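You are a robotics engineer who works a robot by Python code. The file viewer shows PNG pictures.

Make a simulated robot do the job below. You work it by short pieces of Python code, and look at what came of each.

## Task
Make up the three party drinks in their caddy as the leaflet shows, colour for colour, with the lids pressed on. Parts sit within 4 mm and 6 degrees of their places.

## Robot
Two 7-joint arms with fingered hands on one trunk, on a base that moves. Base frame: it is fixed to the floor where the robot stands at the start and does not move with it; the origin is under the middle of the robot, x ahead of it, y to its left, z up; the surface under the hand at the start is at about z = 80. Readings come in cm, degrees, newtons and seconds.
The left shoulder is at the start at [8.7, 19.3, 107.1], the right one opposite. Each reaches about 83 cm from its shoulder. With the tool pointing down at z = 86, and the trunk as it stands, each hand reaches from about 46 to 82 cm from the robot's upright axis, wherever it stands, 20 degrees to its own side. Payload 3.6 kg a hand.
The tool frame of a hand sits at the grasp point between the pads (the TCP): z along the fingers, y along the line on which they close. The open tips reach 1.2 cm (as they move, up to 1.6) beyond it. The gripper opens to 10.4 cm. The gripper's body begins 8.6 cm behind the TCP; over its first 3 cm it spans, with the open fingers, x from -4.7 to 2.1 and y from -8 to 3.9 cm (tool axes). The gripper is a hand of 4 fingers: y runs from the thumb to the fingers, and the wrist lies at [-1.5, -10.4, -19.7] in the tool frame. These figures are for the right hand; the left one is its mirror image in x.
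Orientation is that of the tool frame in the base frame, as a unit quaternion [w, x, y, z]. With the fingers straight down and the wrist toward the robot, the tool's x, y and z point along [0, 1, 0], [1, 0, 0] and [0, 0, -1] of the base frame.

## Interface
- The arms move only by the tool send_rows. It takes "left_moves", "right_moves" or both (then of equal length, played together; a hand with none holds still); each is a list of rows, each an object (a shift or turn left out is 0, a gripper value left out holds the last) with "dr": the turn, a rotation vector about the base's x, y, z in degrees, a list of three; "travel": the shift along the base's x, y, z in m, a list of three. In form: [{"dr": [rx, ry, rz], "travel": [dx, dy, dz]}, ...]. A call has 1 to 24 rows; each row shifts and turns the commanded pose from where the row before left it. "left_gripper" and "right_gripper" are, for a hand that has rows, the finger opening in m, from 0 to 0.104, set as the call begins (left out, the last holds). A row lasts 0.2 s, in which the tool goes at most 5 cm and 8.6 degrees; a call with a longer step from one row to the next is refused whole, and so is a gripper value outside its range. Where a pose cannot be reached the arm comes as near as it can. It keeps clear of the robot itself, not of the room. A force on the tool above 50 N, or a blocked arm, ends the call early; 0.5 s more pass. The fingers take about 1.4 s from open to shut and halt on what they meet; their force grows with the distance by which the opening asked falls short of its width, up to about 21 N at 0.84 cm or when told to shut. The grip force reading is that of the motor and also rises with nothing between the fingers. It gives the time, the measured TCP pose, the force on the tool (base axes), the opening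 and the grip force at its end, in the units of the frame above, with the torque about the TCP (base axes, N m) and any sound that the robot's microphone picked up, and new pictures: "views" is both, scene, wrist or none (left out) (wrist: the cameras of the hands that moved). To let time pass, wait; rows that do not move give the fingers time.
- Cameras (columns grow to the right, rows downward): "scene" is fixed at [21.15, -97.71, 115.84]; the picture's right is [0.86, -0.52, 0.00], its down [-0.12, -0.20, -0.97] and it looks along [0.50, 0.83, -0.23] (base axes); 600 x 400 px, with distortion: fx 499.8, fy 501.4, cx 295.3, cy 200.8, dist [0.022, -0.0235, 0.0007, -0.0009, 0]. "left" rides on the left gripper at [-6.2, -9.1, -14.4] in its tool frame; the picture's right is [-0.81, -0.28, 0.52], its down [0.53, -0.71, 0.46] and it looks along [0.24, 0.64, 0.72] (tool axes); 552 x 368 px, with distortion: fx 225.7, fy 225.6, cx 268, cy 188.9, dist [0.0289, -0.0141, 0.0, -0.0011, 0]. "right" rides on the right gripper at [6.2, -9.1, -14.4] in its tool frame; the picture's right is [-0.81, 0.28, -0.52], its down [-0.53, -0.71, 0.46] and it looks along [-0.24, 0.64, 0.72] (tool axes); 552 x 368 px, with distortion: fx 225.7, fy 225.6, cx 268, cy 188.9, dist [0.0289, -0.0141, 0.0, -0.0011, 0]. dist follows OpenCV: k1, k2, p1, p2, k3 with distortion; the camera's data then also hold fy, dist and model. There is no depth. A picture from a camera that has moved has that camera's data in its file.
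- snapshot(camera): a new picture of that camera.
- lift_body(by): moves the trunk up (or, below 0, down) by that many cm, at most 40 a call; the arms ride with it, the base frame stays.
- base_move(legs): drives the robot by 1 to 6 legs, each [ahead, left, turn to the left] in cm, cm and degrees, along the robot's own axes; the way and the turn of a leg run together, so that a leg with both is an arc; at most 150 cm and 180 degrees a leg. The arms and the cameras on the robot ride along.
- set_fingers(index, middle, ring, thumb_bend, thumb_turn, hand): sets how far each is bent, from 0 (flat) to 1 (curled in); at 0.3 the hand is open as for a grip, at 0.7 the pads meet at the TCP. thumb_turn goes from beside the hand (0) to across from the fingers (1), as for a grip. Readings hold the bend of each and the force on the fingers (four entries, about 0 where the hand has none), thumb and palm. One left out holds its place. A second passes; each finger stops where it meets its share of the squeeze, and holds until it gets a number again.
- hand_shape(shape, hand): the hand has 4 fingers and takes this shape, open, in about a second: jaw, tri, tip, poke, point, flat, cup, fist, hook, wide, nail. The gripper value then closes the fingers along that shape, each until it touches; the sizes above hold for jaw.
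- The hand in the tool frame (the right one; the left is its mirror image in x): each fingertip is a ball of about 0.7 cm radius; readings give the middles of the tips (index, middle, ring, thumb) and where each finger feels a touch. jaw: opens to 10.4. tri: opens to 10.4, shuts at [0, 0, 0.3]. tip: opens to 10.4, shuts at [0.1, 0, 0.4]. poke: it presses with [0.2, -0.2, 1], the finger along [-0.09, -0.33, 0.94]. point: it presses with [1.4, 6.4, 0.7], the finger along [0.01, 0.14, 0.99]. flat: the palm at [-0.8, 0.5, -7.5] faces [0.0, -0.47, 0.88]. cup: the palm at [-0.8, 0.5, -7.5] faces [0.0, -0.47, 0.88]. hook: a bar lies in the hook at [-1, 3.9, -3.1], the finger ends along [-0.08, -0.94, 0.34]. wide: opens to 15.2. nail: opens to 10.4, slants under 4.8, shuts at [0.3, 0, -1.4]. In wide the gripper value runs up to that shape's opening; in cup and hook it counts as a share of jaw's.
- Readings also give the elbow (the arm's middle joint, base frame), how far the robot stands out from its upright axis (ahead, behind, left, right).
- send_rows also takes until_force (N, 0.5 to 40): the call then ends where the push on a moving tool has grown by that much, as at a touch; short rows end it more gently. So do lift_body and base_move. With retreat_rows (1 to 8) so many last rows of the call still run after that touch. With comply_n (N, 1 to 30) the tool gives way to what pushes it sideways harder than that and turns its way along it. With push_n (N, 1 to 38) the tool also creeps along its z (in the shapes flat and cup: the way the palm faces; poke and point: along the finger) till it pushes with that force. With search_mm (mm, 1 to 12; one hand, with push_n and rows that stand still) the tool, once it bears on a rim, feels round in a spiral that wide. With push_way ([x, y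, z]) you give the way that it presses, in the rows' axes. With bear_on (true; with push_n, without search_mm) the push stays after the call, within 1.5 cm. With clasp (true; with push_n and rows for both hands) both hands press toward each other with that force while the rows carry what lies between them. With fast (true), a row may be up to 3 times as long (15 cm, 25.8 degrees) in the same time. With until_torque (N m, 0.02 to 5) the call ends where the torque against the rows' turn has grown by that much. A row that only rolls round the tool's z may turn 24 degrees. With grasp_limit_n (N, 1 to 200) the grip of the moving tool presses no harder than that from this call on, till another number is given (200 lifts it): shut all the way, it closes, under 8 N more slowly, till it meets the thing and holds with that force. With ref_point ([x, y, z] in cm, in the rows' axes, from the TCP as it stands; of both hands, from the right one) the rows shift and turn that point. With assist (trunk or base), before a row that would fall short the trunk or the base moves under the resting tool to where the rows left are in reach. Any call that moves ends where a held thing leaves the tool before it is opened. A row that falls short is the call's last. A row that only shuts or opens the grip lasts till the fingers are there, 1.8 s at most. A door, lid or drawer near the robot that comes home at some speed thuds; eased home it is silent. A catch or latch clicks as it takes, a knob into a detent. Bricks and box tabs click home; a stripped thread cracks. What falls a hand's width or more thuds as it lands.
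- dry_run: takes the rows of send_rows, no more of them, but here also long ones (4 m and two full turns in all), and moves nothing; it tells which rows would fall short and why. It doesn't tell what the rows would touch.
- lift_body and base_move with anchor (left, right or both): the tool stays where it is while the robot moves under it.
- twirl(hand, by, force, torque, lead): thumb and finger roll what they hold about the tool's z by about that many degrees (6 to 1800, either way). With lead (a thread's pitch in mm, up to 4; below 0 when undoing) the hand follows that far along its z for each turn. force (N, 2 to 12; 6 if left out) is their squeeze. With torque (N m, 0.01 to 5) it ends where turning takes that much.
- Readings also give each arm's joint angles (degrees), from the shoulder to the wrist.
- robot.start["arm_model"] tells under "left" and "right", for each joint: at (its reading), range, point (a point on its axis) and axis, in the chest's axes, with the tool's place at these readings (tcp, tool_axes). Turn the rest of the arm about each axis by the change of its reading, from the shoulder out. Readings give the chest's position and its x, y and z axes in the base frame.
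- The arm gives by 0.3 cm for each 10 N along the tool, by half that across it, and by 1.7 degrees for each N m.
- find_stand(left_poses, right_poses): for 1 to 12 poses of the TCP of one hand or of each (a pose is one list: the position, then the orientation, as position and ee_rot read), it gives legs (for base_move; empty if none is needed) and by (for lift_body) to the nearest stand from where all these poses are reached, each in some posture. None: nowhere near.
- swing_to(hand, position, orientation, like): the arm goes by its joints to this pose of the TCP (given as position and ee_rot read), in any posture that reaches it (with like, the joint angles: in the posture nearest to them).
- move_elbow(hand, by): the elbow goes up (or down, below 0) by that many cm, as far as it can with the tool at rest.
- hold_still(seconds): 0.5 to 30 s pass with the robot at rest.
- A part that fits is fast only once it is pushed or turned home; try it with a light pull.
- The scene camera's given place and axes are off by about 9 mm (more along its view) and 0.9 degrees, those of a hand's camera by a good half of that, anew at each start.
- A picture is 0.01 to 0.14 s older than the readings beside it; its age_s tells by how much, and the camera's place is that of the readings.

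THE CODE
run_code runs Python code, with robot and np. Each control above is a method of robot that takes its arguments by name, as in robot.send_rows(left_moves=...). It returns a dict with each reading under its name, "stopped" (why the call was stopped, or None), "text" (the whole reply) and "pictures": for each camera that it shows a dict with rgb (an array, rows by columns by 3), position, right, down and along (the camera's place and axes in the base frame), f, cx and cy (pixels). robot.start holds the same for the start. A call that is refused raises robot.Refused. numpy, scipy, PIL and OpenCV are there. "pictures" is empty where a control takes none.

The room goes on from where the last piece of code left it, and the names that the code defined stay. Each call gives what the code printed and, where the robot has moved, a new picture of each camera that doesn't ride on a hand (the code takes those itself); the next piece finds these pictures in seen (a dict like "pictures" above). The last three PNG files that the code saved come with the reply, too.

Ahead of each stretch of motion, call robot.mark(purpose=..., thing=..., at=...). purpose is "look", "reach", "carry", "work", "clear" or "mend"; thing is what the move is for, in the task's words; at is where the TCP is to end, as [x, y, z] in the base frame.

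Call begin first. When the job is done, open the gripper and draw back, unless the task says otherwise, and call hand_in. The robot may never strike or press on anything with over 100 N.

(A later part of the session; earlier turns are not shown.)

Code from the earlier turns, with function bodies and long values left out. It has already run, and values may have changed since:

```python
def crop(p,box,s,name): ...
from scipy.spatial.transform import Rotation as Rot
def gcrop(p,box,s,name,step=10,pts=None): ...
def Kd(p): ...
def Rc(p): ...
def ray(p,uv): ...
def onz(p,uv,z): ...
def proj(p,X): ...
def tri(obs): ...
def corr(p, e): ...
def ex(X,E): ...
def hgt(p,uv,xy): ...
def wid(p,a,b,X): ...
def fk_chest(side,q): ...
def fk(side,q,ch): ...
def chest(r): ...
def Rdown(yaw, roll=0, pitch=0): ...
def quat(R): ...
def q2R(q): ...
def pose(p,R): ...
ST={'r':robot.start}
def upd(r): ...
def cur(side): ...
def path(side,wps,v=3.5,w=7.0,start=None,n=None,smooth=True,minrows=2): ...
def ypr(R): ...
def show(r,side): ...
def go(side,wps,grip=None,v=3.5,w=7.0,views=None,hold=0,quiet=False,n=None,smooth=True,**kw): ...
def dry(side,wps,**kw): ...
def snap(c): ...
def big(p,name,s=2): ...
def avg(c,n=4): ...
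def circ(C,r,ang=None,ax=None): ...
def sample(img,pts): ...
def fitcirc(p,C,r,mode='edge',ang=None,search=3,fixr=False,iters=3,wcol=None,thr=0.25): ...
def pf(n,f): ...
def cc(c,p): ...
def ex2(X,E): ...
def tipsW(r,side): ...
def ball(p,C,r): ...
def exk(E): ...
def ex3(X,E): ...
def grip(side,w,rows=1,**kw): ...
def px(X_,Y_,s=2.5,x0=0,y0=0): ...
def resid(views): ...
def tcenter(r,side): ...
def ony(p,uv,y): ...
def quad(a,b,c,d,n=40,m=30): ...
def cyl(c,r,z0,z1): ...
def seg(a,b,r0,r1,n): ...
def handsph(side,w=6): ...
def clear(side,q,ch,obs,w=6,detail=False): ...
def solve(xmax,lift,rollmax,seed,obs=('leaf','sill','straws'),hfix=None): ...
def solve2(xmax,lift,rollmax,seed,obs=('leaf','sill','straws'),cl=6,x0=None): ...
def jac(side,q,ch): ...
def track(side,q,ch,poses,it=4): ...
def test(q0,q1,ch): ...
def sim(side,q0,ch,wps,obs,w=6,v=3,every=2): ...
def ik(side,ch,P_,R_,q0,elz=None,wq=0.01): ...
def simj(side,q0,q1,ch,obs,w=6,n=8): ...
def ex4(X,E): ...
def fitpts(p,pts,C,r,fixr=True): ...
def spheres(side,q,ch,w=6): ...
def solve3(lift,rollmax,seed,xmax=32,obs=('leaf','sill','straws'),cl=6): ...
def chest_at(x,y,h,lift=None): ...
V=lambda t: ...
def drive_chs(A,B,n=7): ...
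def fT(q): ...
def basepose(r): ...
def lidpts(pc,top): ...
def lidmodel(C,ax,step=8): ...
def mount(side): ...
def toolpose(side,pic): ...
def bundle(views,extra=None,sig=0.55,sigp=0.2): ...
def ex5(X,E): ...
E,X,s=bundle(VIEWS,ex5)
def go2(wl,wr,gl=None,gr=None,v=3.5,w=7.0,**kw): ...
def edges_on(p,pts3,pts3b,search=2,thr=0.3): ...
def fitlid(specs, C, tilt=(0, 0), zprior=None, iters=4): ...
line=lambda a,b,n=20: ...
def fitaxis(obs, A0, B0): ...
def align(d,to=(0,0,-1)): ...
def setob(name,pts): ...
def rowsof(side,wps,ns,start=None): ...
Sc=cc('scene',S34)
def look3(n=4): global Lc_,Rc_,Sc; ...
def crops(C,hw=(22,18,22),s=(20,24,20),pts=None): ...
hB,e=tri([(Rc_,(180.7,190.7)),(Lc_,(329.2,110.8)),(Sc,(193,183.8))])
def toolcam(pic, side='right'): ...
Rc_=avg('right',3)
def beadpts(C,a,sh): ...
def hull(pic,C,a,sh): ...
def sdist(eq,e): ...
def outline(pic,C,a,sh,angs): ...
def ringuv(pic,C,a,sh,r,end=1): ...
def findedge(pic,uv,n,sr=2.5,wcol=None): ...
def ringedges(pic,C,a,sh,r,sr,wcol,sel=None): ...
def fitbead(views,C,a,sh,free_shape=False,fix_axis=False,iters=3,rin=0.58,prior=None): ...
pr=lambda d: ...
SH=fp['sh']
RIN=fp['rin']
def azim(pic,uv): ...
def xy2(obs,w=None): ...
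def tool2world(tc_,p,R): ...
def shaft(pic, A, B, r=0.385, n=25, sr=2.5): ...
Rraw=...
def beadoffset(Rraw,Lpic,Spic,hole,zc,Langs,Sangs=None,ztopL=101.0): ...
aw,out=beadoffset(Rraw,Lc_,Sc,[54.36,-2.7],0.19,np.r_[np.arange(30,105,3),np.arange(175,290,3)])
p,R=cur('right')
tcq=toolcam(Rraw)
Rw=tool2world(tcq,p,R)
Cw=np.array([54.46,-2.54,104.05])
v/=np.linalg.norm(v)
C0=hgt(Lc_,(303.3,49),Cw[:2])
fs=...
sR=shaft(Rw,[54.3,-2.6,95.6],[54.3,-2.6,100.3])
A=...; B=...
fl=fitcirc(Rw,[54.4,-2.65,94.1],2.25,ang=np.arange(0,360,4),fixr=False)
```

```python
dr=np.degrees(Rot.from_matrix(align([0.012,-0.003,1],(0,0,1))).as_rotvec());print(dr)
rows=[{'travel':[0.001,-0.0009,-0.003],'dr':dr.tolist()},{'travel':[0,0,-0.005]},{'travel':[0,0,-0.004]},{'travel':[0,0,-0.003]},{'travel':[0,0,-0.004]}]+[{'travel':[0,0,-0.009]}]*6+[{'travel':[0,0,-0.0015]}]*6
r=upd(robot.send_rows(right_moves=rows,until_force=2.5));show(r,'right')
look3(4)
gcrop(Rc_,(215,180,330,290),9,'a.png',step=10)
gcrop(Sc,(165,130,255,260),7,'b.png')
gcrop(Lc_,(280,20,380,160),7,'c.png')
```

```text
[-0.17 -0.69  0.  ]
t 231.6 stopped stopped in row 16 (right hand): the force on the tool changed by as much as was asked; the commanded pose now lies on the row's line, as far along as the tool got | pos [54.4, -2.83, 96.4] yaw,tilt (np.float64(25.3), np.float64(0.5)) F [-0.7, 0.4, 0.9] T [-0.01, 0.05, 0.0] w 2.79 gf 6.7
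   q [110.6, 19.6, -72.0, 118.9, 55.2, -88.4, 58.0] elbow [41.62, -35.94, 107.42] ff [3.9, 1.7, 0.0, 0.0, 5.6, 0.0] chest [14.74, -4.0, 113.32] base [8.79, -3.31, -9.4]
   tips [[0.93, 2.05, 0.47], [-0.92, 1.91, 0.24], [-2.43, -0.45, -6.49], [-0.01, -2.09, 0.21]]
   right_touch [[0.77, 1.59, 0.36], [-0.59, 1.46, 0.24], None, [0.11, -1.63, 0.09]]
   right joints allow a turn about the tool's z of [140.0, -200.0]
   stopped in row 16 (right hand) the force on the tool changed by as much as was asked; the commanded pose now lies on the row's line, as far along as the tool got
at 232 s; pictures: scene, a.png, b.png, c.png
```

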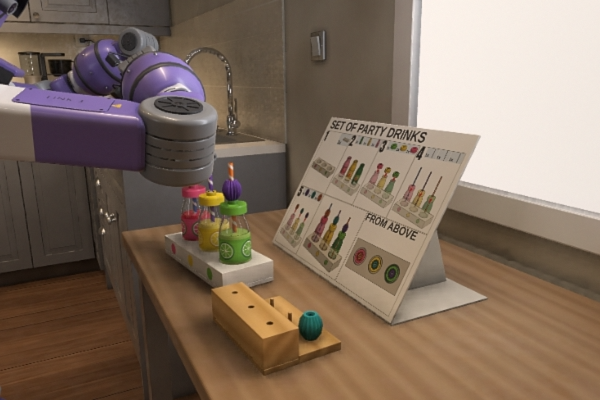

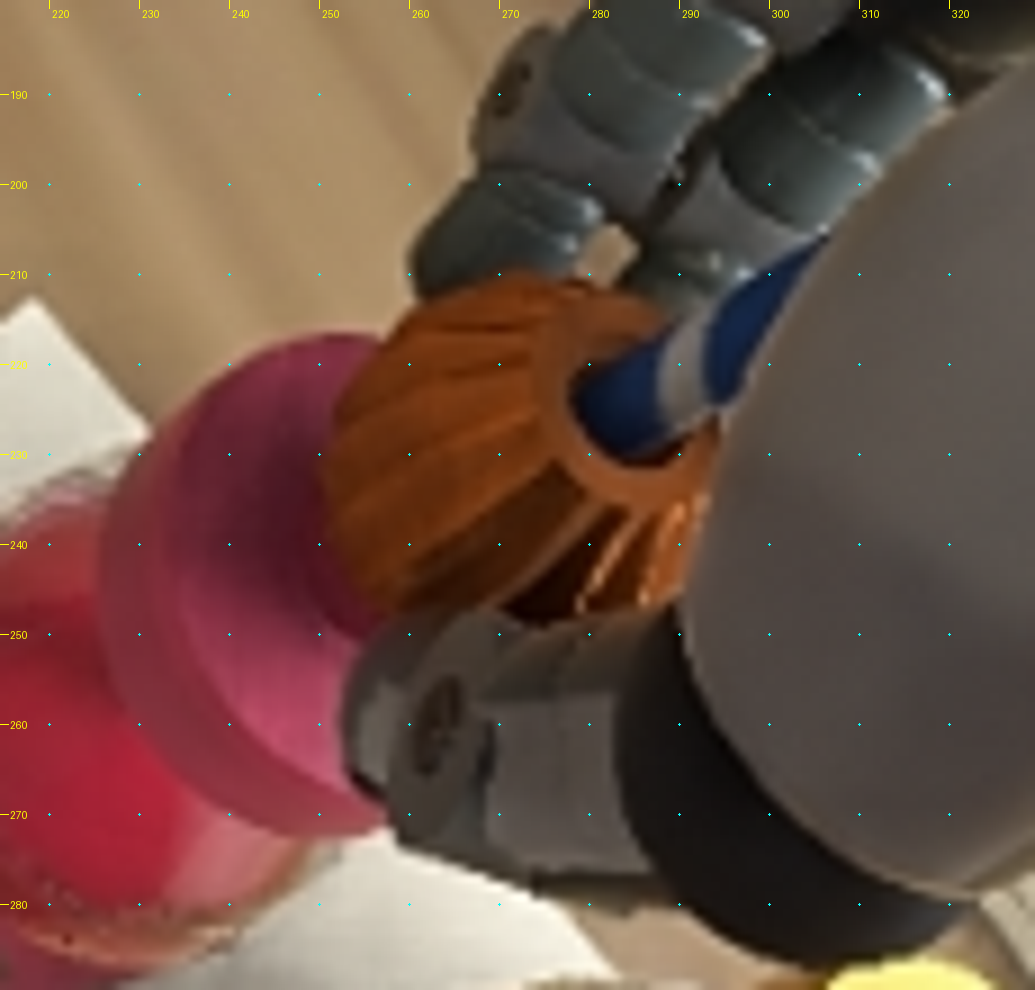

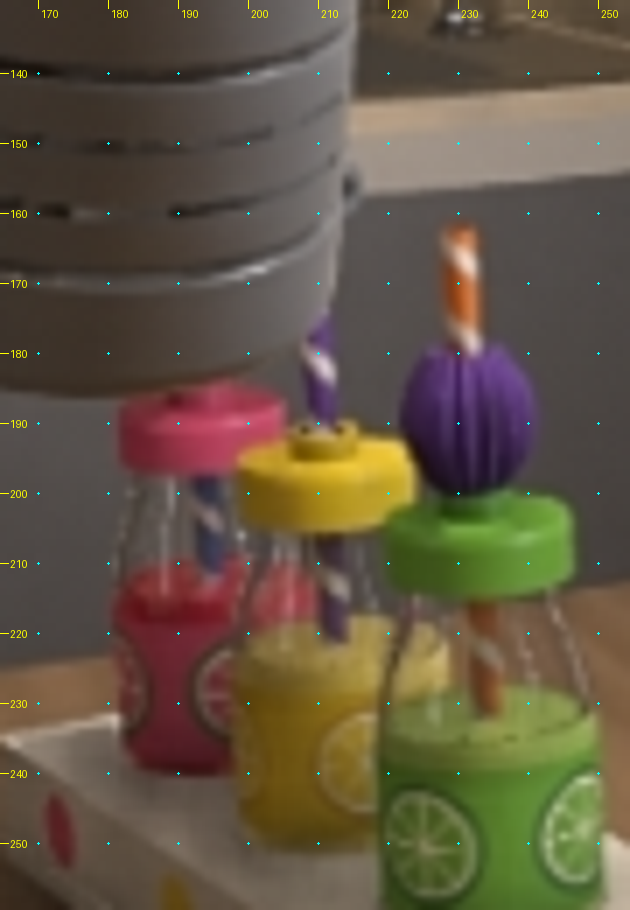

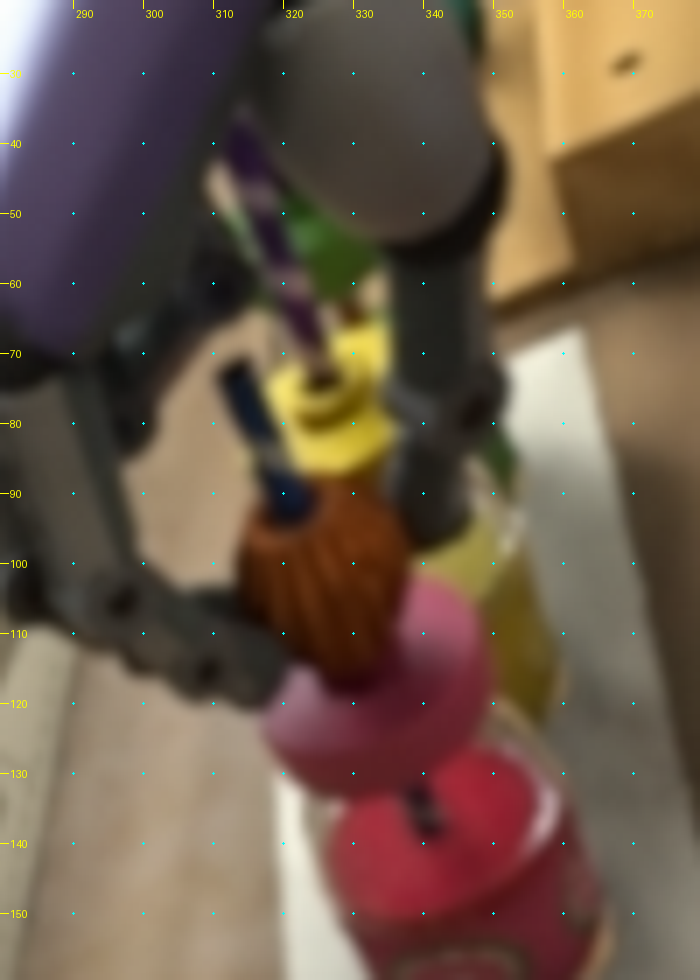

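```python
p,R=cur('right')
robot.mark(purpose='clear',thing='orange bead',at=[float(p[0]),float(p[1]),float(p[2]+7)])
r=grip('right',4.2)
p,R=cur('right');Rb=Rdown(64)
B_=np.r_[54.85,-45.25,83.1]
robot.mark(purpose='reach',thing='teal bead',at=B_.tolist())
wps=[(p+[0,0,5.0],R),(p+[0.3,-3.5,7.8],R),([55,-23,104.2],Rdown(35)),([54.9,-38,99],Rdown(55)),(B_+[0,0.5,9.5],Rb),(B_+[0,0,5],Rb)]
sim('right',np.array(ST['r']['right_joint angles']),chest(ST['r']),wps,['sB'],w=4.2,every=2)
r=go('right',wps,hold=1,v=3.8)
look3(4);raw=avg('right',4);tc=toolcam(raw)
p,R=cur('right')
gcrop(Rc_,(180,170,340,310),7,'a.png',pts=proj(Rc_,np.array([X['bT']])))
gcrop(Lc_,(280,0,380,160),6,'c.png',pts=proj(Lc_,line(hB-[0,0,13],hB+[0,0,7],21)))
big(raw,'b.png',2)
```

```text
t 233.0 stopped None | pos [54.4, -2.82, 96.4] yaw,tilt (np.float64(25.3), np.float64(0.6)) F [-0.4, 0.3, 0.7] T [0.01, 0.03, -0.01] w 4.16 gf 0.1
   q [110.6, 19.6, -72.0, 118.9, 55.2, -88.4, 58.0] elbow [41.62, -35.94, 107.42] ff [0.1, 0.1, 0.0, 0.0, 0.0, 0.0] chest [14.75, -4.0, 113.32] base [8.79, -3.31, -9.4]
   tips [[0.79, 2.84, 0.45], [-0.93, 2.82, 0.32], [-2.44, -0.72, -5.56], [-0.03, -2.83, 0.3]]
   left_mean force [-0.16, -0.22, 0.14]
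   right_mean force [0.05, -0.25, 0.2]
   right joints allow a turn about the tool's z of [140.0, -200.0]
0 [54. -3. 96.] err 0.0 [111.  20. -72. 119.  55. -88.  58.] el [ 41. -36. 108.] {'sB': (1.9, 19), 'table': (16.5, 0)}
2 [ 54.  -3. 101.] err 0.0 [115.  18. -68. 117.  61. -92.  57.] el [ 42. -35. 110.] {'sB': (2.1, 21), 'table': (21.0, 0)}
4 [ 55.  -7. 104.] err 0.0 [117.  25. -63. 118.  68. -92.  51.] el [ 41. -39. 112.] {'sB': (3.7, 0), 'table': (23.5, 34)}
6 [ 55. -13. 104.] err 0.0 [115.  35. -59. 119.  73. -89.  40.] el [ 37. -43. 111.] {'sB': (2.7, 0), 'table': (23.4, 34)}
8 [ 55. -19. 104.] err 0.0 [112.  45. -55. 119.  80. -85.  27.] el [ 33. -47. 110.] {'sB': (2.9, 8), 'table': (23.2, 34)}
10 [ 55. -25. 104.] err 0.0 [109.  53. -51. 115.  87. -83.  12.] el [ 30. -50. 110.] {'sB': (3.7, 0), 'table': (23.0, 34)}
12 [ 55. -31. 103.] err 0.0 [104.  60. -49. 108.  95. -81.  -8.] el [ 26. -52. 109.] {'sB': (8.3, 1), 'table': (22.5, 22)}
14 [ 55. -36. 100.] err 0.0 [100.  63. -47. 100. 102. -82. -28.] el [ 24. -52. 108.] {'sB': (12.9, 3), 'table': (20.1, 0)}
16 [ 55. -41.  97.] err 0.0 [ 96.  65. -47.  89. 106. -84. -46.] el [ 23. -53. 108.] {'sB': (17.6, 3), 'table': (17.0, 0)}
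18 [ 55. -45.  92.] err 0.0 [ 92.  64. -48.  80. 107. -85. -61.] el [ 23. -52. 106.] {'sB': (21.0, 3), 'table': (12.5, 0)}
20 [ 55. -45.  88.] err 0.0 [ 88.  63. -49.  79. 107. -81. -65.] el [ 23. -52. 105.] {'sB': (21.5, 3), 'table': (8.2, 0)}
t 236.7 stopped None | pos [54.78, -45.21, 88.26] yaw,tilt (np.float64(63.8), np.float64(0.1)) F [-0.3, 0.3, 0.4] T [0.0, 0.0, 0.0] w 4.19 gf 0.0
   q [86.5, 62.9, -45.4, 79.1, 105.8, -82.5, -64.1] elbow [23.19, -52.19, 104.46] ff [0.0, 0.0, 0.1, 0.1, 0.0, 0.1] chest [14.84, -4.04, 112.88] base [8.79, -3.31, -9.4]
   tips [[0.79, 2.84, 0.45], [-0.93, 2.82, 0.32], [-2.44, -0.72, -5.56], [-0.03, -2.83, 0.3]]
   right joints allow a turn about the tool's z of [220.0, -110.0]
at 237 s; pictures: scene, a.png, c.png, b.png
```

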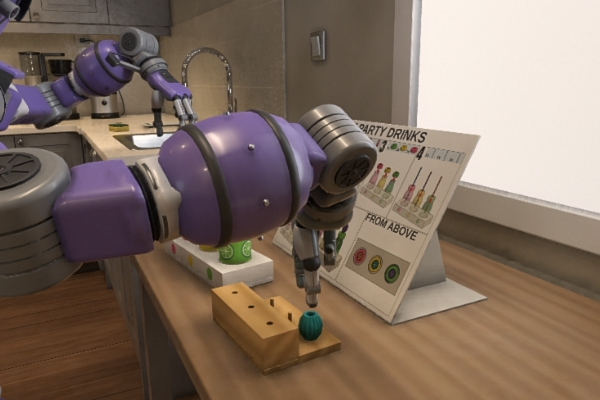

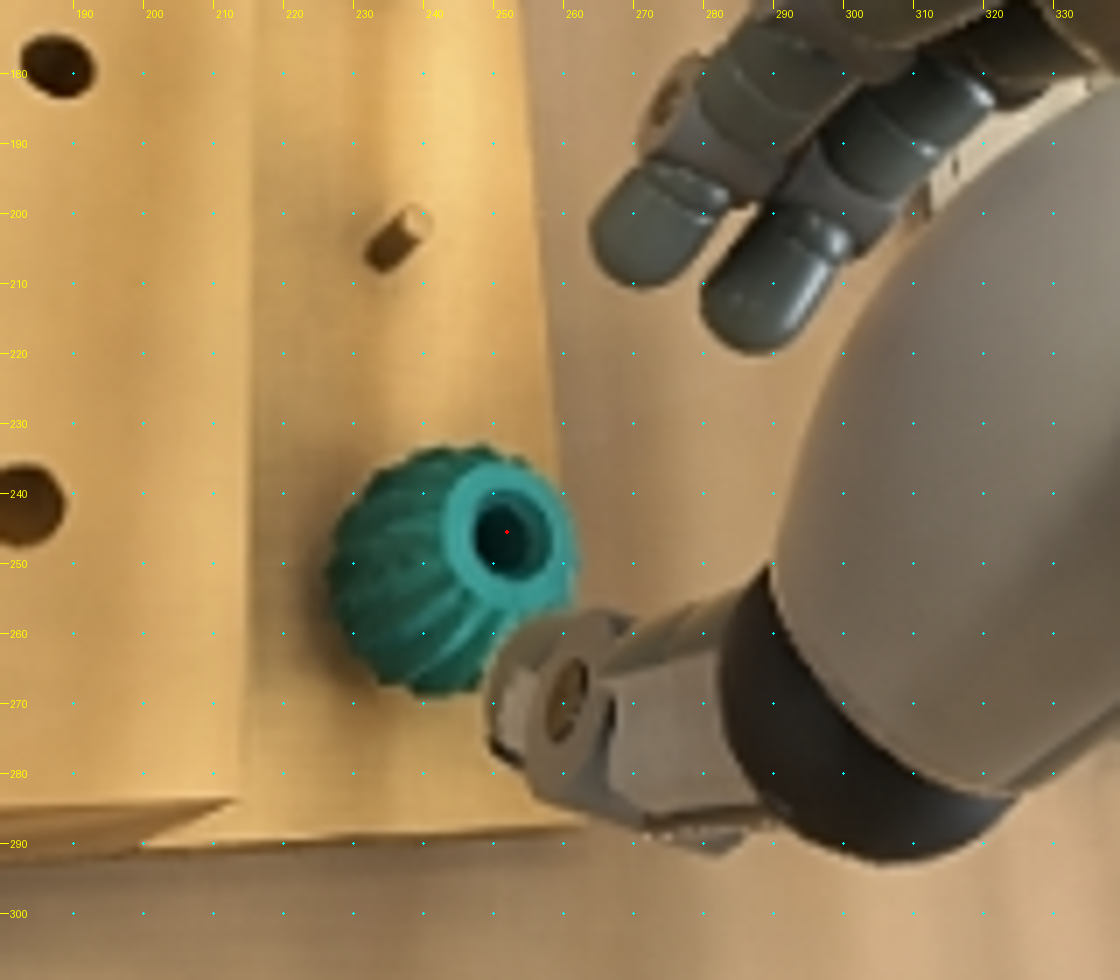

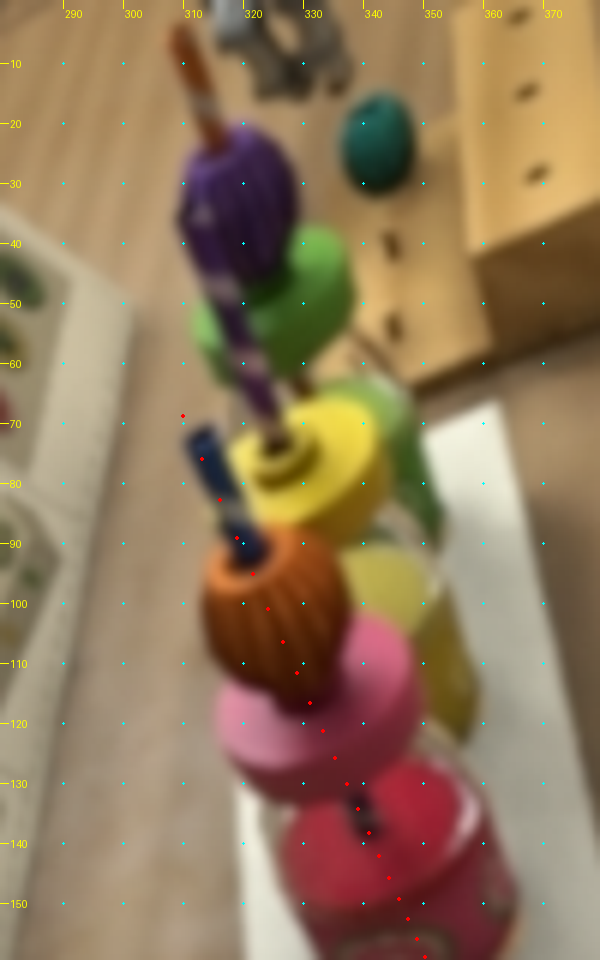

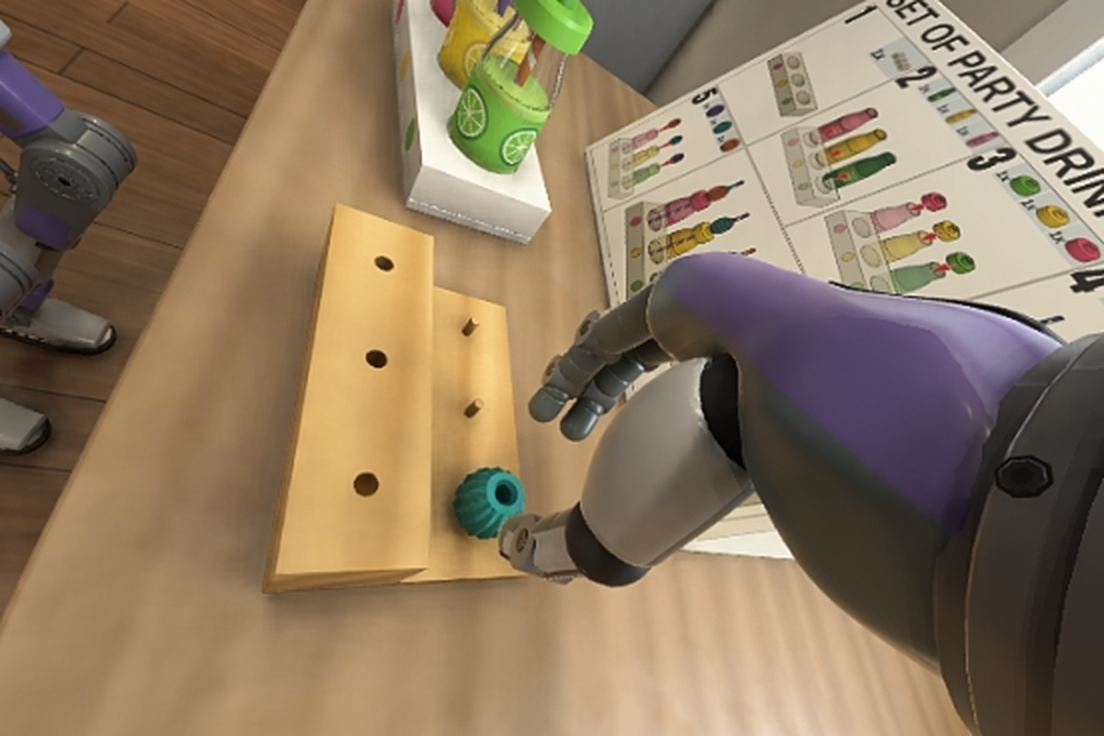

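```python
p,R=cur('right')
t=onz(tc,(252.6,246.0),p[2]-84.6);print(t)
d=R@np.array([t[0]-0.08,t[1]-0.13,0]);print(d)
dz=83.2-p[2]
rows=[{'travel':[d[0]/200,d[1]/200,-0.006]},{'travel':[d[0]/200,d[1]/200,-0.008]}]+[{'travel':[0,0,(dz+1.4)/400]}]*4
r=upd(robot.send_rows(right_moves=rows,right_gripper=0.038,until_force=3));show(r,'right')
Rpre=avg('right',4);tcp_=toolcam(Rpre);p,R=cur('right')
zc=p[2]-82.9
fq=fitbead([(tcp_,np.r_[np.arange(60,285,4)],True,1)],[0.1,0.13,zc],[0,0,-1],SH,rin=RIN,prior=lambda C,a,sh:[(C[2]-zc)*100]);pr(fq)
gcrop(tcp_,(225,185,325,295),9,'a.png',step=5,pts=np.r_[outline(tcp_,fq['C'],fq['a'],SH,np.arange(0,360,5))[0],ringuv(tcp_,fq['C'],fq['a'],SH,RIN)])
```

```text
[-0.05  0.11  3.66]
[ 0.11 -0.08 -0.  ]
t 239.1 stopped None | pos [54.94, -45.38, 83.06] yaw,tilt (np.float64(63.7), np.float64(0.1)) F [0.2, -0.9, -0.1] T [0.03, -0.02, -0.01] w 3.86 gf 0.0
   q [82.6, 61.7, -48.1, 76.3, 105.9, -77.1, -69.0] elbow [23.26, -51.75, 102.48] ff [0.0, 0.0, 0.1, 0.0, 0.0, 0.0] chest [14.84, -4.05, 112.86] base [8.79, -3.31, -9.4]
   tips [[0.95, 2.63, 0.38], [-0.94, 2.62, 0.24], [-2.44, -0.72, -5.56], [-0.02, -2.74, 0.33]]
   right joints allow a turn about the tool's z of [220.0, -110.0]
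{'C': [0.123, 0.158, 0.161], 'a': [0.005, -0.008, -1.0], 'sh': [3.408, 1.643, 0.971, 2.008], 'rin': 0.605, 'res': 0.191}
at 239 s; pictures: scene, a.png
```

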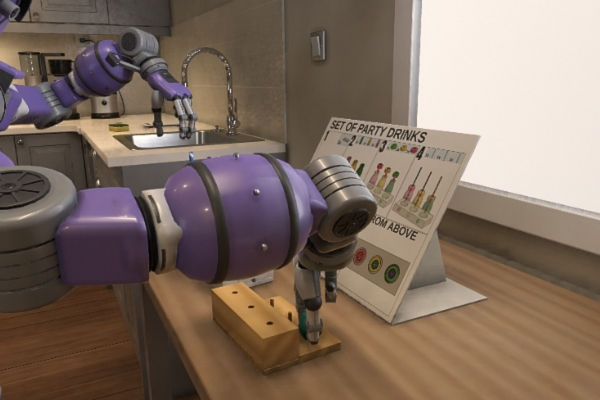

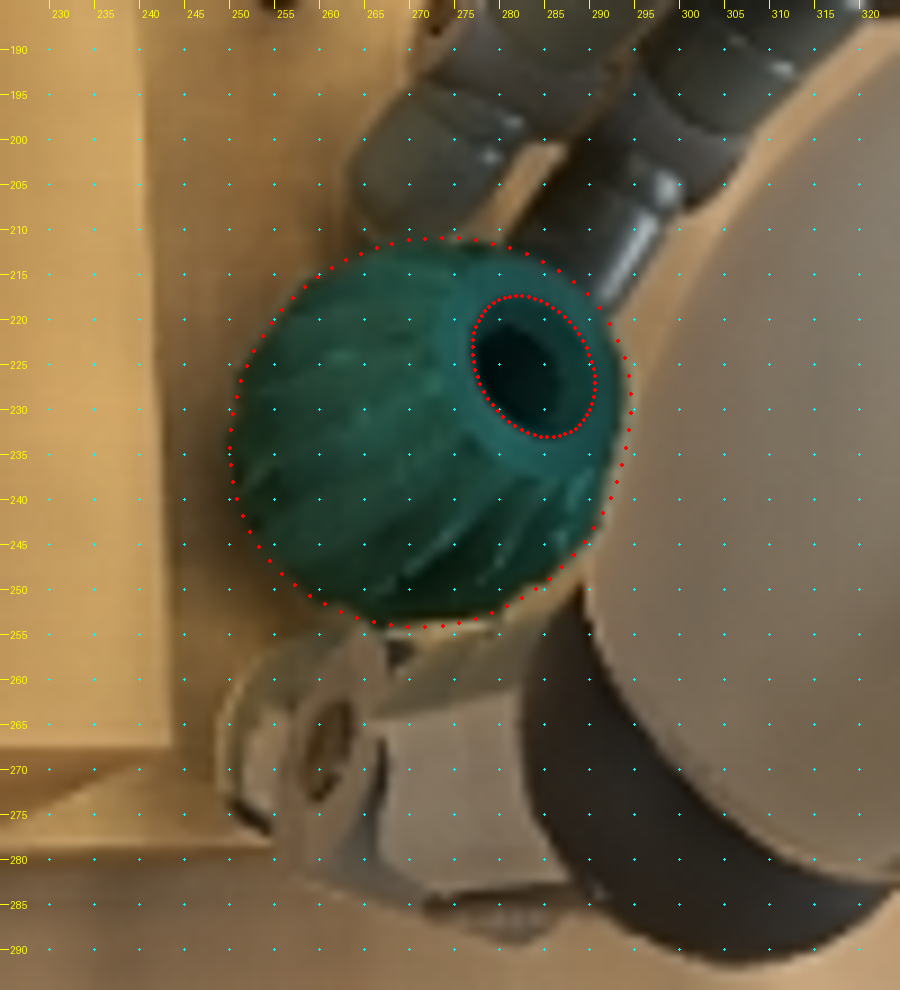

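```python
r=grip('right',0,grasp_limit_n=6)
ff=r['right_finger forces']
if min(ff[0],ff[1])>0.8 and ff[4]>2.5:
    p,R=cur('right')
    Rp=Rdown(27);Tg=np.array([54.92,-10.82,101.25])
    bT=np.array([0.03,0.08,1.9])
    Ph=Tg+[0,0,1.0]-Rp@bT
    robot.mark(purpose='carry',thing='teal bead',at=[float(Ph[0]),float(Ph[1]),96.5])
    wps=[(p+[0,0,4.5],R),([55.0,-39,97],Rdown(48)),([54.9,-26,105],Rdown(32)),(Ph+[0,-5.5,0.9],Rp),(Ph,Rp)]
    sim('right',np.array(ST['r']['right_joint angles']),chest(ST['r']),wps+[(Ph-[0,0,7.8],Rp)],['sB'],w=3,every=2)
    r=go('right',wps,v=3.3,hold=1)
    look3(6);Rraw=avg('right',6)
    p,R=cur('right')
    gcrop(Rraw,(215,195,310,290),11,'a.png',step=5)
    gcrop(Sc,(185,120,240,205),12,'b.png',step=5)
    gcrop(Lc_,(270,0,350,95),11,'c.png',step=5)
```

```text
t 240.2 stopped None | pos [54.93, -45.38, 83.11] yaw,tilt (np.float64(63.7), np.float64(0.1)) F [0.3, -0.7, -0.1] T [-0.05, 0.04, -0.01] w 2.78 gf 4.2
   q [82.6, 61.7, -48.0, 76.4, 105.9, -77.1, -68.9] elbow [23.26, -51.75, 102.48] ff [2.9, 1.3, 0.0, 0.0, 4.0, 0.0] chest [14.83, -4.05, 112.86] base [8.79, -3.31, -9.4]
   tips [[0.86, 1.91, 0.41], [-0.99, 1.96, 0.24], [-2.49, -0.71, -5.69], [0.08, -2.16, 0.29]]
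   left_mean force [-0.05, -0.01, -0.11]
   right_mean force [-0.13, 0.03, 0.16]
   right_touch [[0.64, 1.34, 0.33], [-0.63, 1.46, 0.17], None, [-0.14, -1.69, 0.21]]
   right joints allow a turn about the tool's z of [220.0, -110.0]
0 [ 55. -45.  83.] err 0.0 [ 83.  62. -48.  76. 106. -77. -69.] el [ 23. -52. 103.] {'sB': (22.1, 3), 'table': (3.3, 0)}
2 [ 55. -45.  87.] err 0.0 [ 87.  63. -47.  78. 106. -81. -65.] el [ 23. -52. 104.] {'sB': (22.2, 3), 'table': (7.6, 0)}
4 [ 55. -43.  93.] err 0.0 [ 90.  66. -46.  88. 105. -80. -49.] el [ 22. -53. 106.] {'sB': (20.1, 3), 'table': (12.7, 0)}
6 [ 55. -39.  97.] err 0.0 [ 95.  66. -46.  98. 100. -78. -30.] el [ 22. -53. 107.] {'sB': (16.2, 3), 'table': (17.0, 0)}
8 [ 55. -35. 101.] err 0.0 [101.  64. -46. 106.  96. -80. -13.] el [ 24. -53. 108.] {'sB': (12.4, 3), 'table': (21.0, 0)}
10 [ 55. -30. 104.] err 0.0 [107.  58. -48. 112.  90. -84.   5.] el [ 27. -51. 109.] {'sB': (8.3, 0), 'table': (22.5, 34)}
12 [ 55. -24. 105.] err 0.0 [111.  52. -51. 116.  84. -86.  21.] el [ 30. -50. 110.] {'sB': (4.2, 0), 'table': (22.7, 34)}
14 [ 55. -19. 105.] err 0.0 [114.  43. -54. 119.  78. -89.  34.] el [ 34. -47. 110.] {'sB': (3.2, 8), 'table': (22.8, 34)}
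16 [ 55. -12. 105.] err 0.0 [117.  33. -59. 119.  73. -91.  44.] el [ 38. -42. 111.] {'sB': (2.8, 0), 'table': (23.0, 34)}
18 [ 55. -11. 102.] err 0.0 [114.  32. -62. 121.  68. -89.  46.] el [ 38. -42. 109.] {'sB': (1.5, 21), 'table': (21.8, 0)}
20 [ 55. -11.  96.] err 0.0 [107.  34. -65. 123.  61. -85.  46.] el [ 37. -43. 106.] {'sB': (1.6, 21), 'table': (16.4, 0)}
t 243.9 stopped None | pos [54.74, -10.79, 104.32] yaw,tilt (np.float64(27.2), np.float64(0.3)) F [0.2, 0.6, -0.6] T [0.04, -0.03, 0.0] w 2.57 gf 6.2
   q [116.2, 30.2, -59.0, 118.7, 71.2, -92.3, 45.2] elbow [39.16, -41.34, 110.48] ff [3.4, 1.9, 0.0, 0.0, 5.0, 0.0] chest [14.74, -3.99, 112.8] base [8.79, -3.31, -9.4]
   tips [[0.94, 1.78, 0.52], [-0.94, 2.0, 0.43], [-2.52, -0.45, -6.53], [0.08, -2.16, 0.29]]
   right_touch [[0.62, 1.4, 0.4], [-0.67, 1.54, 0.18], None, [0.0, -1.57, 0.17]]
   right joints allow a turn about the tool's z of [170.0, -190.0]
at 244 s; pictures: scene, a.png, b.png, c.png
```

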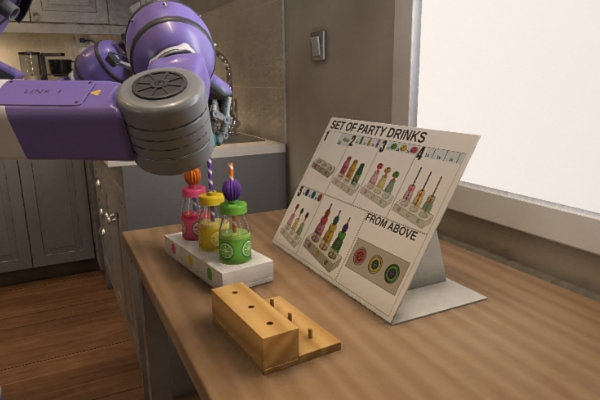

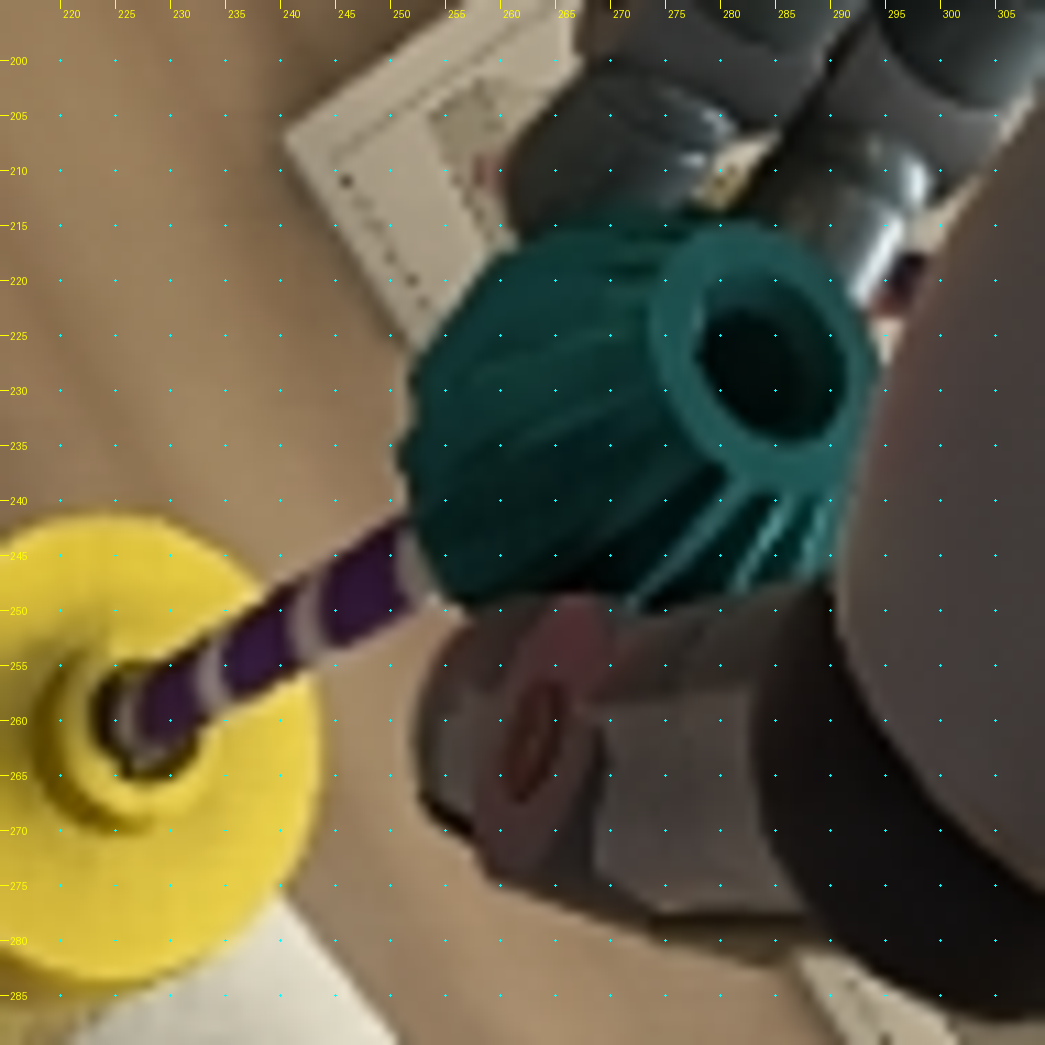

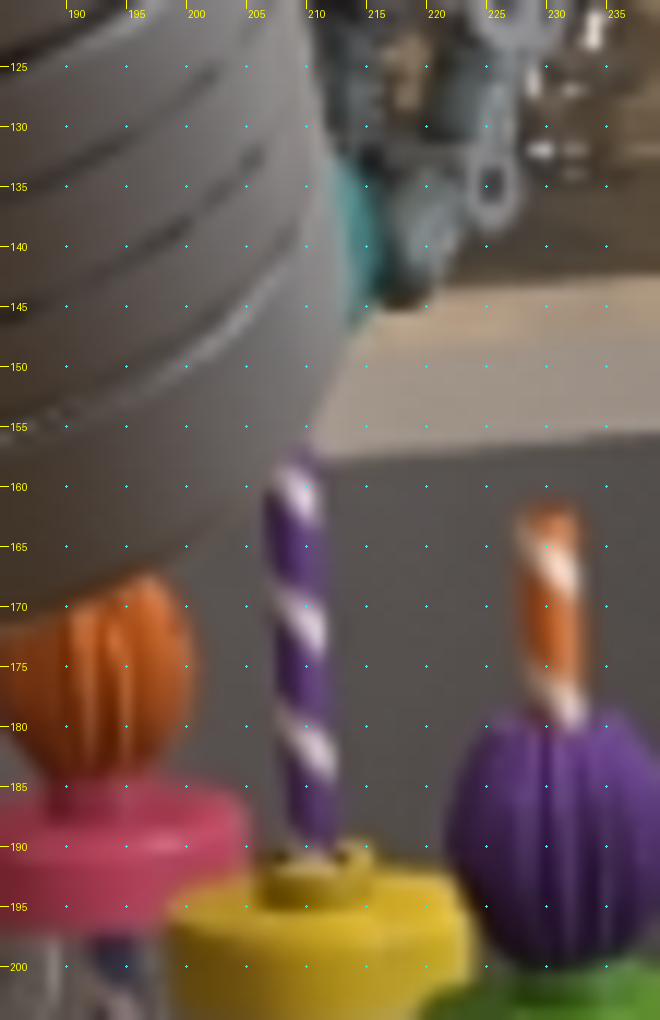

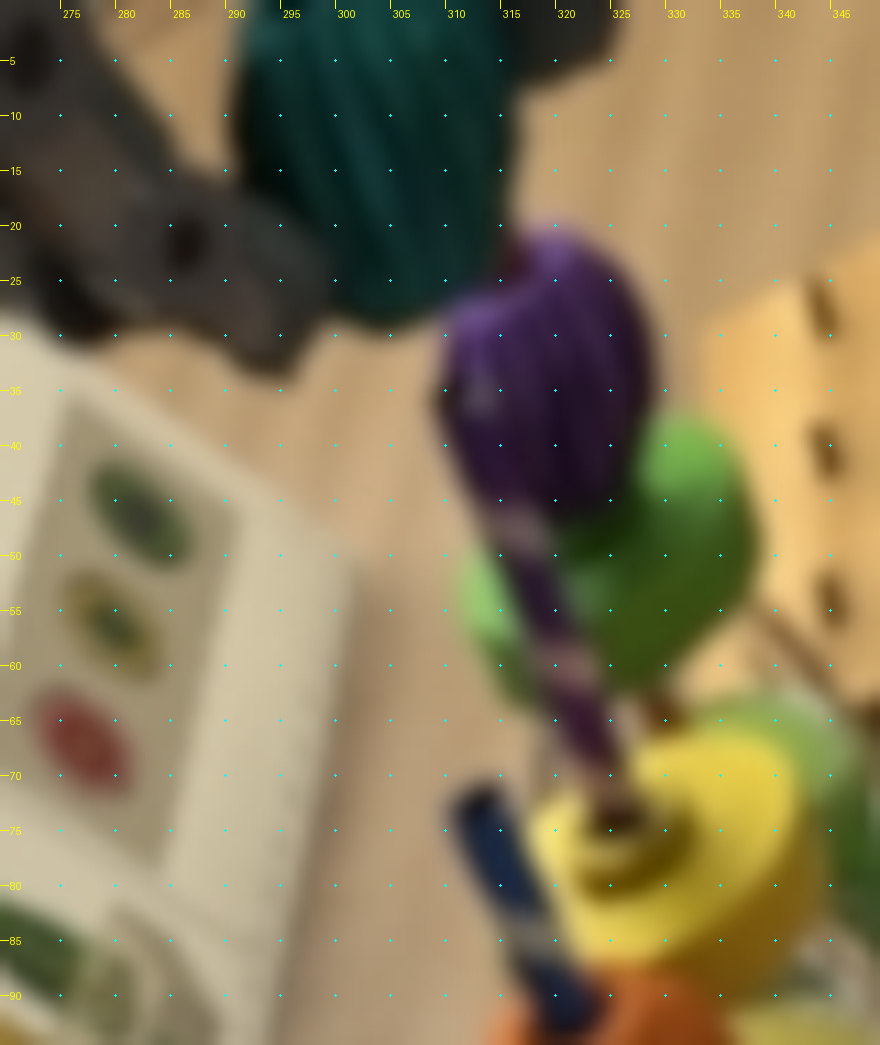

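```python
p,R=cur('right');tcq=toolcam(Rraw);Rw=tool2world(tcq,p,R);zc=0.17
fh=fitbead([(tcq,np.r_[np.arange(140,245,3),np.arange(276,284,3)],True,1)],[0.0,0.05,zc],[0,0,-1],SH,rin=RIN,prior=lambda C,a,sh:[(C[2]-zc)*100]);pr(fh)
Cw=p+R@fh['C'];aw=R@fh['a'];print(Cw,aw.round(3))
fl=fitcirc(Rw,[54.9,-10.8,94.1],2.25,ang=np.arange(0,360,4),fixr=False);print(fl['C'],fl['r'],fl['res'],fl['n'])
print('tool hole',onz(tcq,(227.6,259.8),p[2]-94.82))
sR=shaft(Rw,[54.9,-10.75,95.6],[54.9,-10.75,100.3])
sS=shaft(Sc,[54.89,-10.8,95.3],[54.89,-10.8,100.5])
print('straw S',fitaxis([(Rw,sR),(Sc,sS)],np.array([54.9,-10.8,94.8]),np.array([54.9,-10.8,101.25]))[:2])
A,B,res=fitaxis([(Rw,sR),(Lc_,[(311,35.5),(325,70),(318.3,53)]*8)],np.array([54.9,-10.8,94.8]),np.array([54.9,-10.8,101.25]));print('straw L',A,B)
v=Cw-np.array(Lc_['position']);v[2]=0;v/=np.linalg.norm(v)
C0=hgt(Lc_,(303.6,12),Cw[:2])
fs=fitbead([(Lc_,np.r_[np.arange(-10,45,3),np.arange(70,105,3),np.arange(170,215,3)],False,1)],C0,aw,SH*[0.97,0.97,0.97,1],fix_axis=True,prior=lambda C,a,sh:[((C-Cw)@v)*100]);pr(fs)
Cb=xy2([(Rw,proj(Rw,Cw)[0]),(Lc_,proj(Lc_,fs['C'])[0])]);print('bead',Cb,'move',B[:2]-Cb)
gcrop(Rw,(215,195,310,290),11,'a.png',step=5,pts=np.r_[sR,proj(Rw,line(Cw+2*aw,Cw-9*aw,12)),ringuv(tcq,fh['C'],fh['a'],SH,RIN),outline(tcq,fh['C'],fh['a'],SH,np.arange(0,360,8))[0]])
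gcrop(Lc_,(270,0,350,95),11,'c.png',step=5,pts=np.r_[outline(Lc_,fs['C'],fs['a'],fs['sh'],np.arange(0,360,8))[0],proj(Lc_,line(A,A+(B-A)*1.9,20))])
gcrop(Sc,(185,120,240,205),12,'b.png',step=5,pts=np.r_[sS,outline(Sc,Cw,aw,SH,np.arange(0,360,8))[0]])
```

```text
{'C': [-0.011, 0.044, 0.17], 'a': [0.019, 0.008, -1.0], 'sh': [3.408, 1.643, 0.971, 2.008], 'rin': 0.605, 'res': 0.194}
[ 54.78 -10.78 104.15] [-0.    0.02  1.  ]
[ 54.98 -10.81  94.1 ] 2.265193354078763 0.1018903861137398 89
tool hole [-0.04  0.21  9.5 ]
straw S (array([ 54.75, -10.74,  94.8 ]), array([ 55.06, -10.75, 101.25]))
straw L [ 54.69 -10.73  94.8 ] [ 54.76 -10.7  101.25]
{'C': [54.582, -10.829, 104.21], 'a': [-0.003, 0.024, 1.0], 'sh': [3.306, 1.594, 0.941, 2.008], 'rin': 0.58, 'res': 0.199}
bead [ 54.56 -10.75] move [0.2  0.04]
at 244 s; pictures: a.png, c.png, b.png
```

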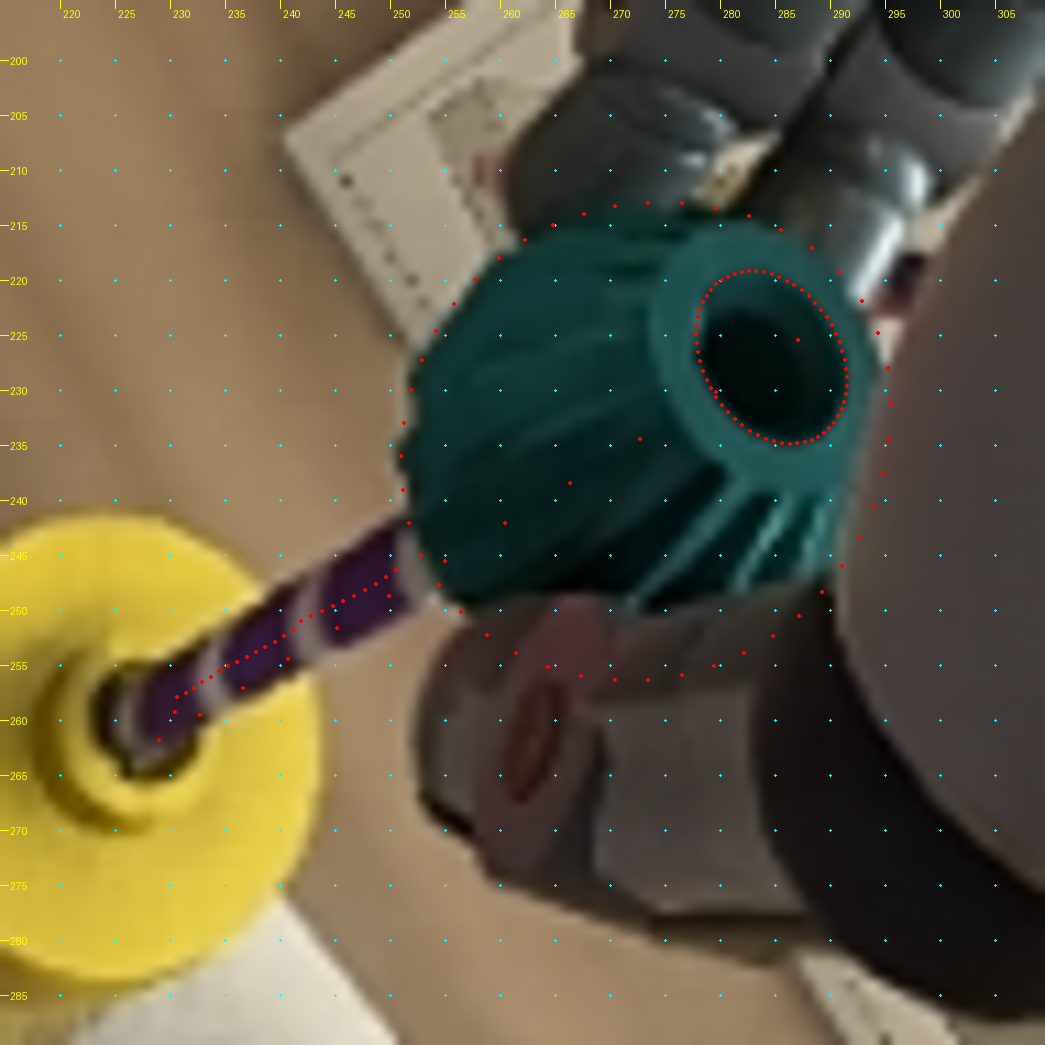

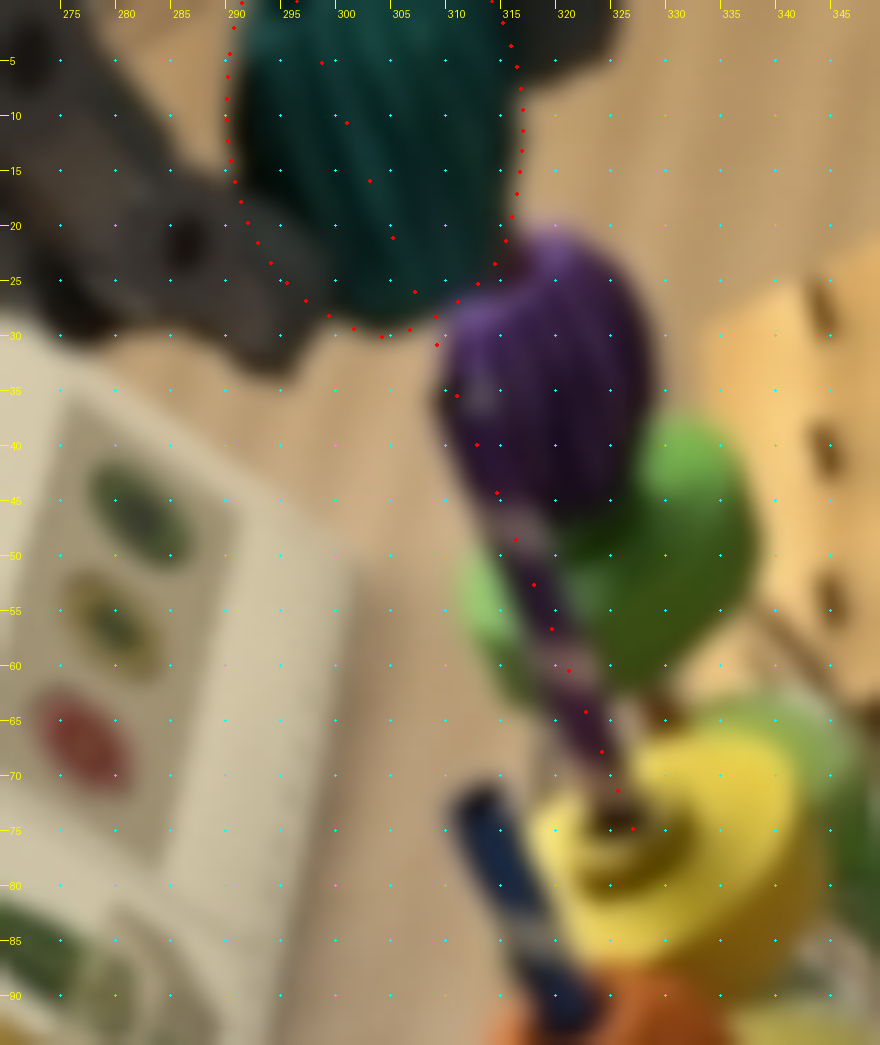

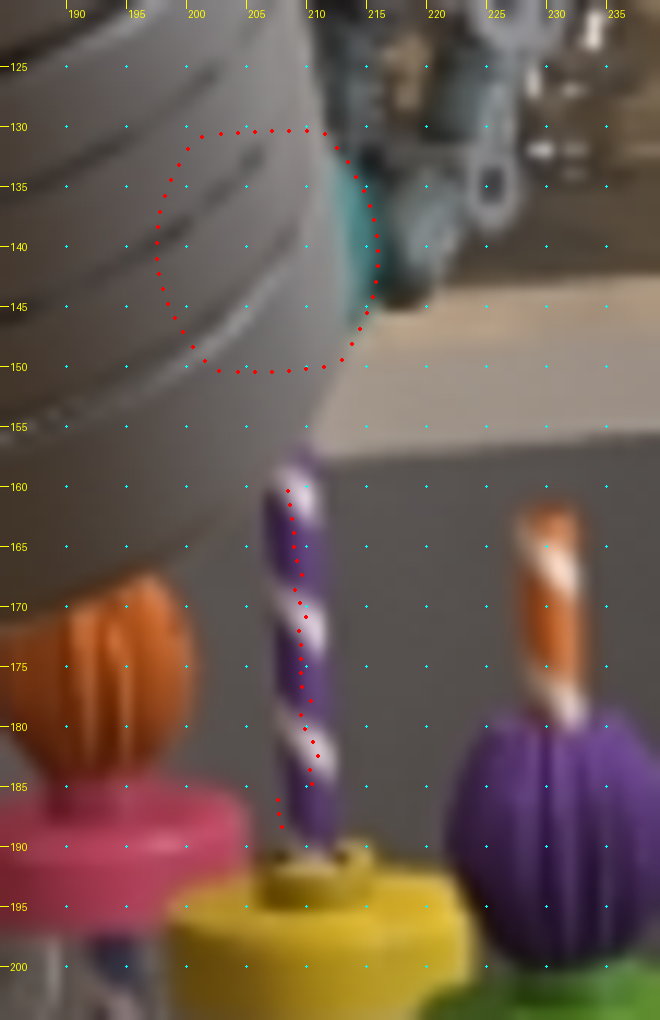

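```python
dr=np.degrees(Rot.from_matrix(align([0.0,0.017,1],(0,0,1))).as_rotvec());print(dr)
rows=[{'travel':[0.0019,0.0006,-0.003],'dr':dr.tolist()},{'travel':[0,0,-0.005]},{'travel':[0,0,-0.004]},{'travel':[0,0,-0.003]},{'travel':[0,0,-0.004]}]+[{'travel':[0,0,-0.009]}]*6+[{'travel':[0,0,-0.0015]}]*7
r=upd(robot.send_rows(right_moves=rows,until_force=2.5));show(r,'right')
look3(4)
gcrop(Rc_,(215,180,330,290),9,'a.png',step=10)
gcrop(Sc,(165,130,255,260),7,'b.png')
gcrop(Lc_,(280,0,380,160),6,'c.png')
```

```text
[0.97 0.   0.  ]
t 248.4 stopped stopped in row 15 (right hand): the force on the tool changed by as much as was asked; the commanded pose now lies on the row's line, as far along as the tool got | pos [54.94, -10.88, 96.6] yaw,tilt (np.float64(27.2), np.float64(0.9)) F [0.0, 0.3, -0.3] T [0.04, 0.01, 0.04] w 2.49 gf 6.3
   q [107.2, 33.6, -64.2, 122.6, 62.1, -84.8, 45.6] elbow [37.31, -42.6, 105.81] ff [3.7, 1.7, 0.1, 0.0, 5.0, 0.0] chest [14.89, -3.99, 112.61] base [8.79, -3.31, -9.4]
   tips [[1.03, 1.75, 0.45], [-0.88, 1.99, 0.28], [-2.52, -0.45, -6.53], [0.14, -2.2, 0.3]]
   right_touch [[0.67, 1.34, 0.38], [-0.63, 1.47, 0.25], None, [0.14, -1.58, 0.26]]
   right joints allow a turn about the tool's z of [160.0, -200.0]
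   stopped in row 15 (right hand) the force on the tool changed by as much as was asked; the commanded pose now lies on the row's line, as far along as the tool got
at 248 s; pictures: scene, a.png, b.png, c.png
```

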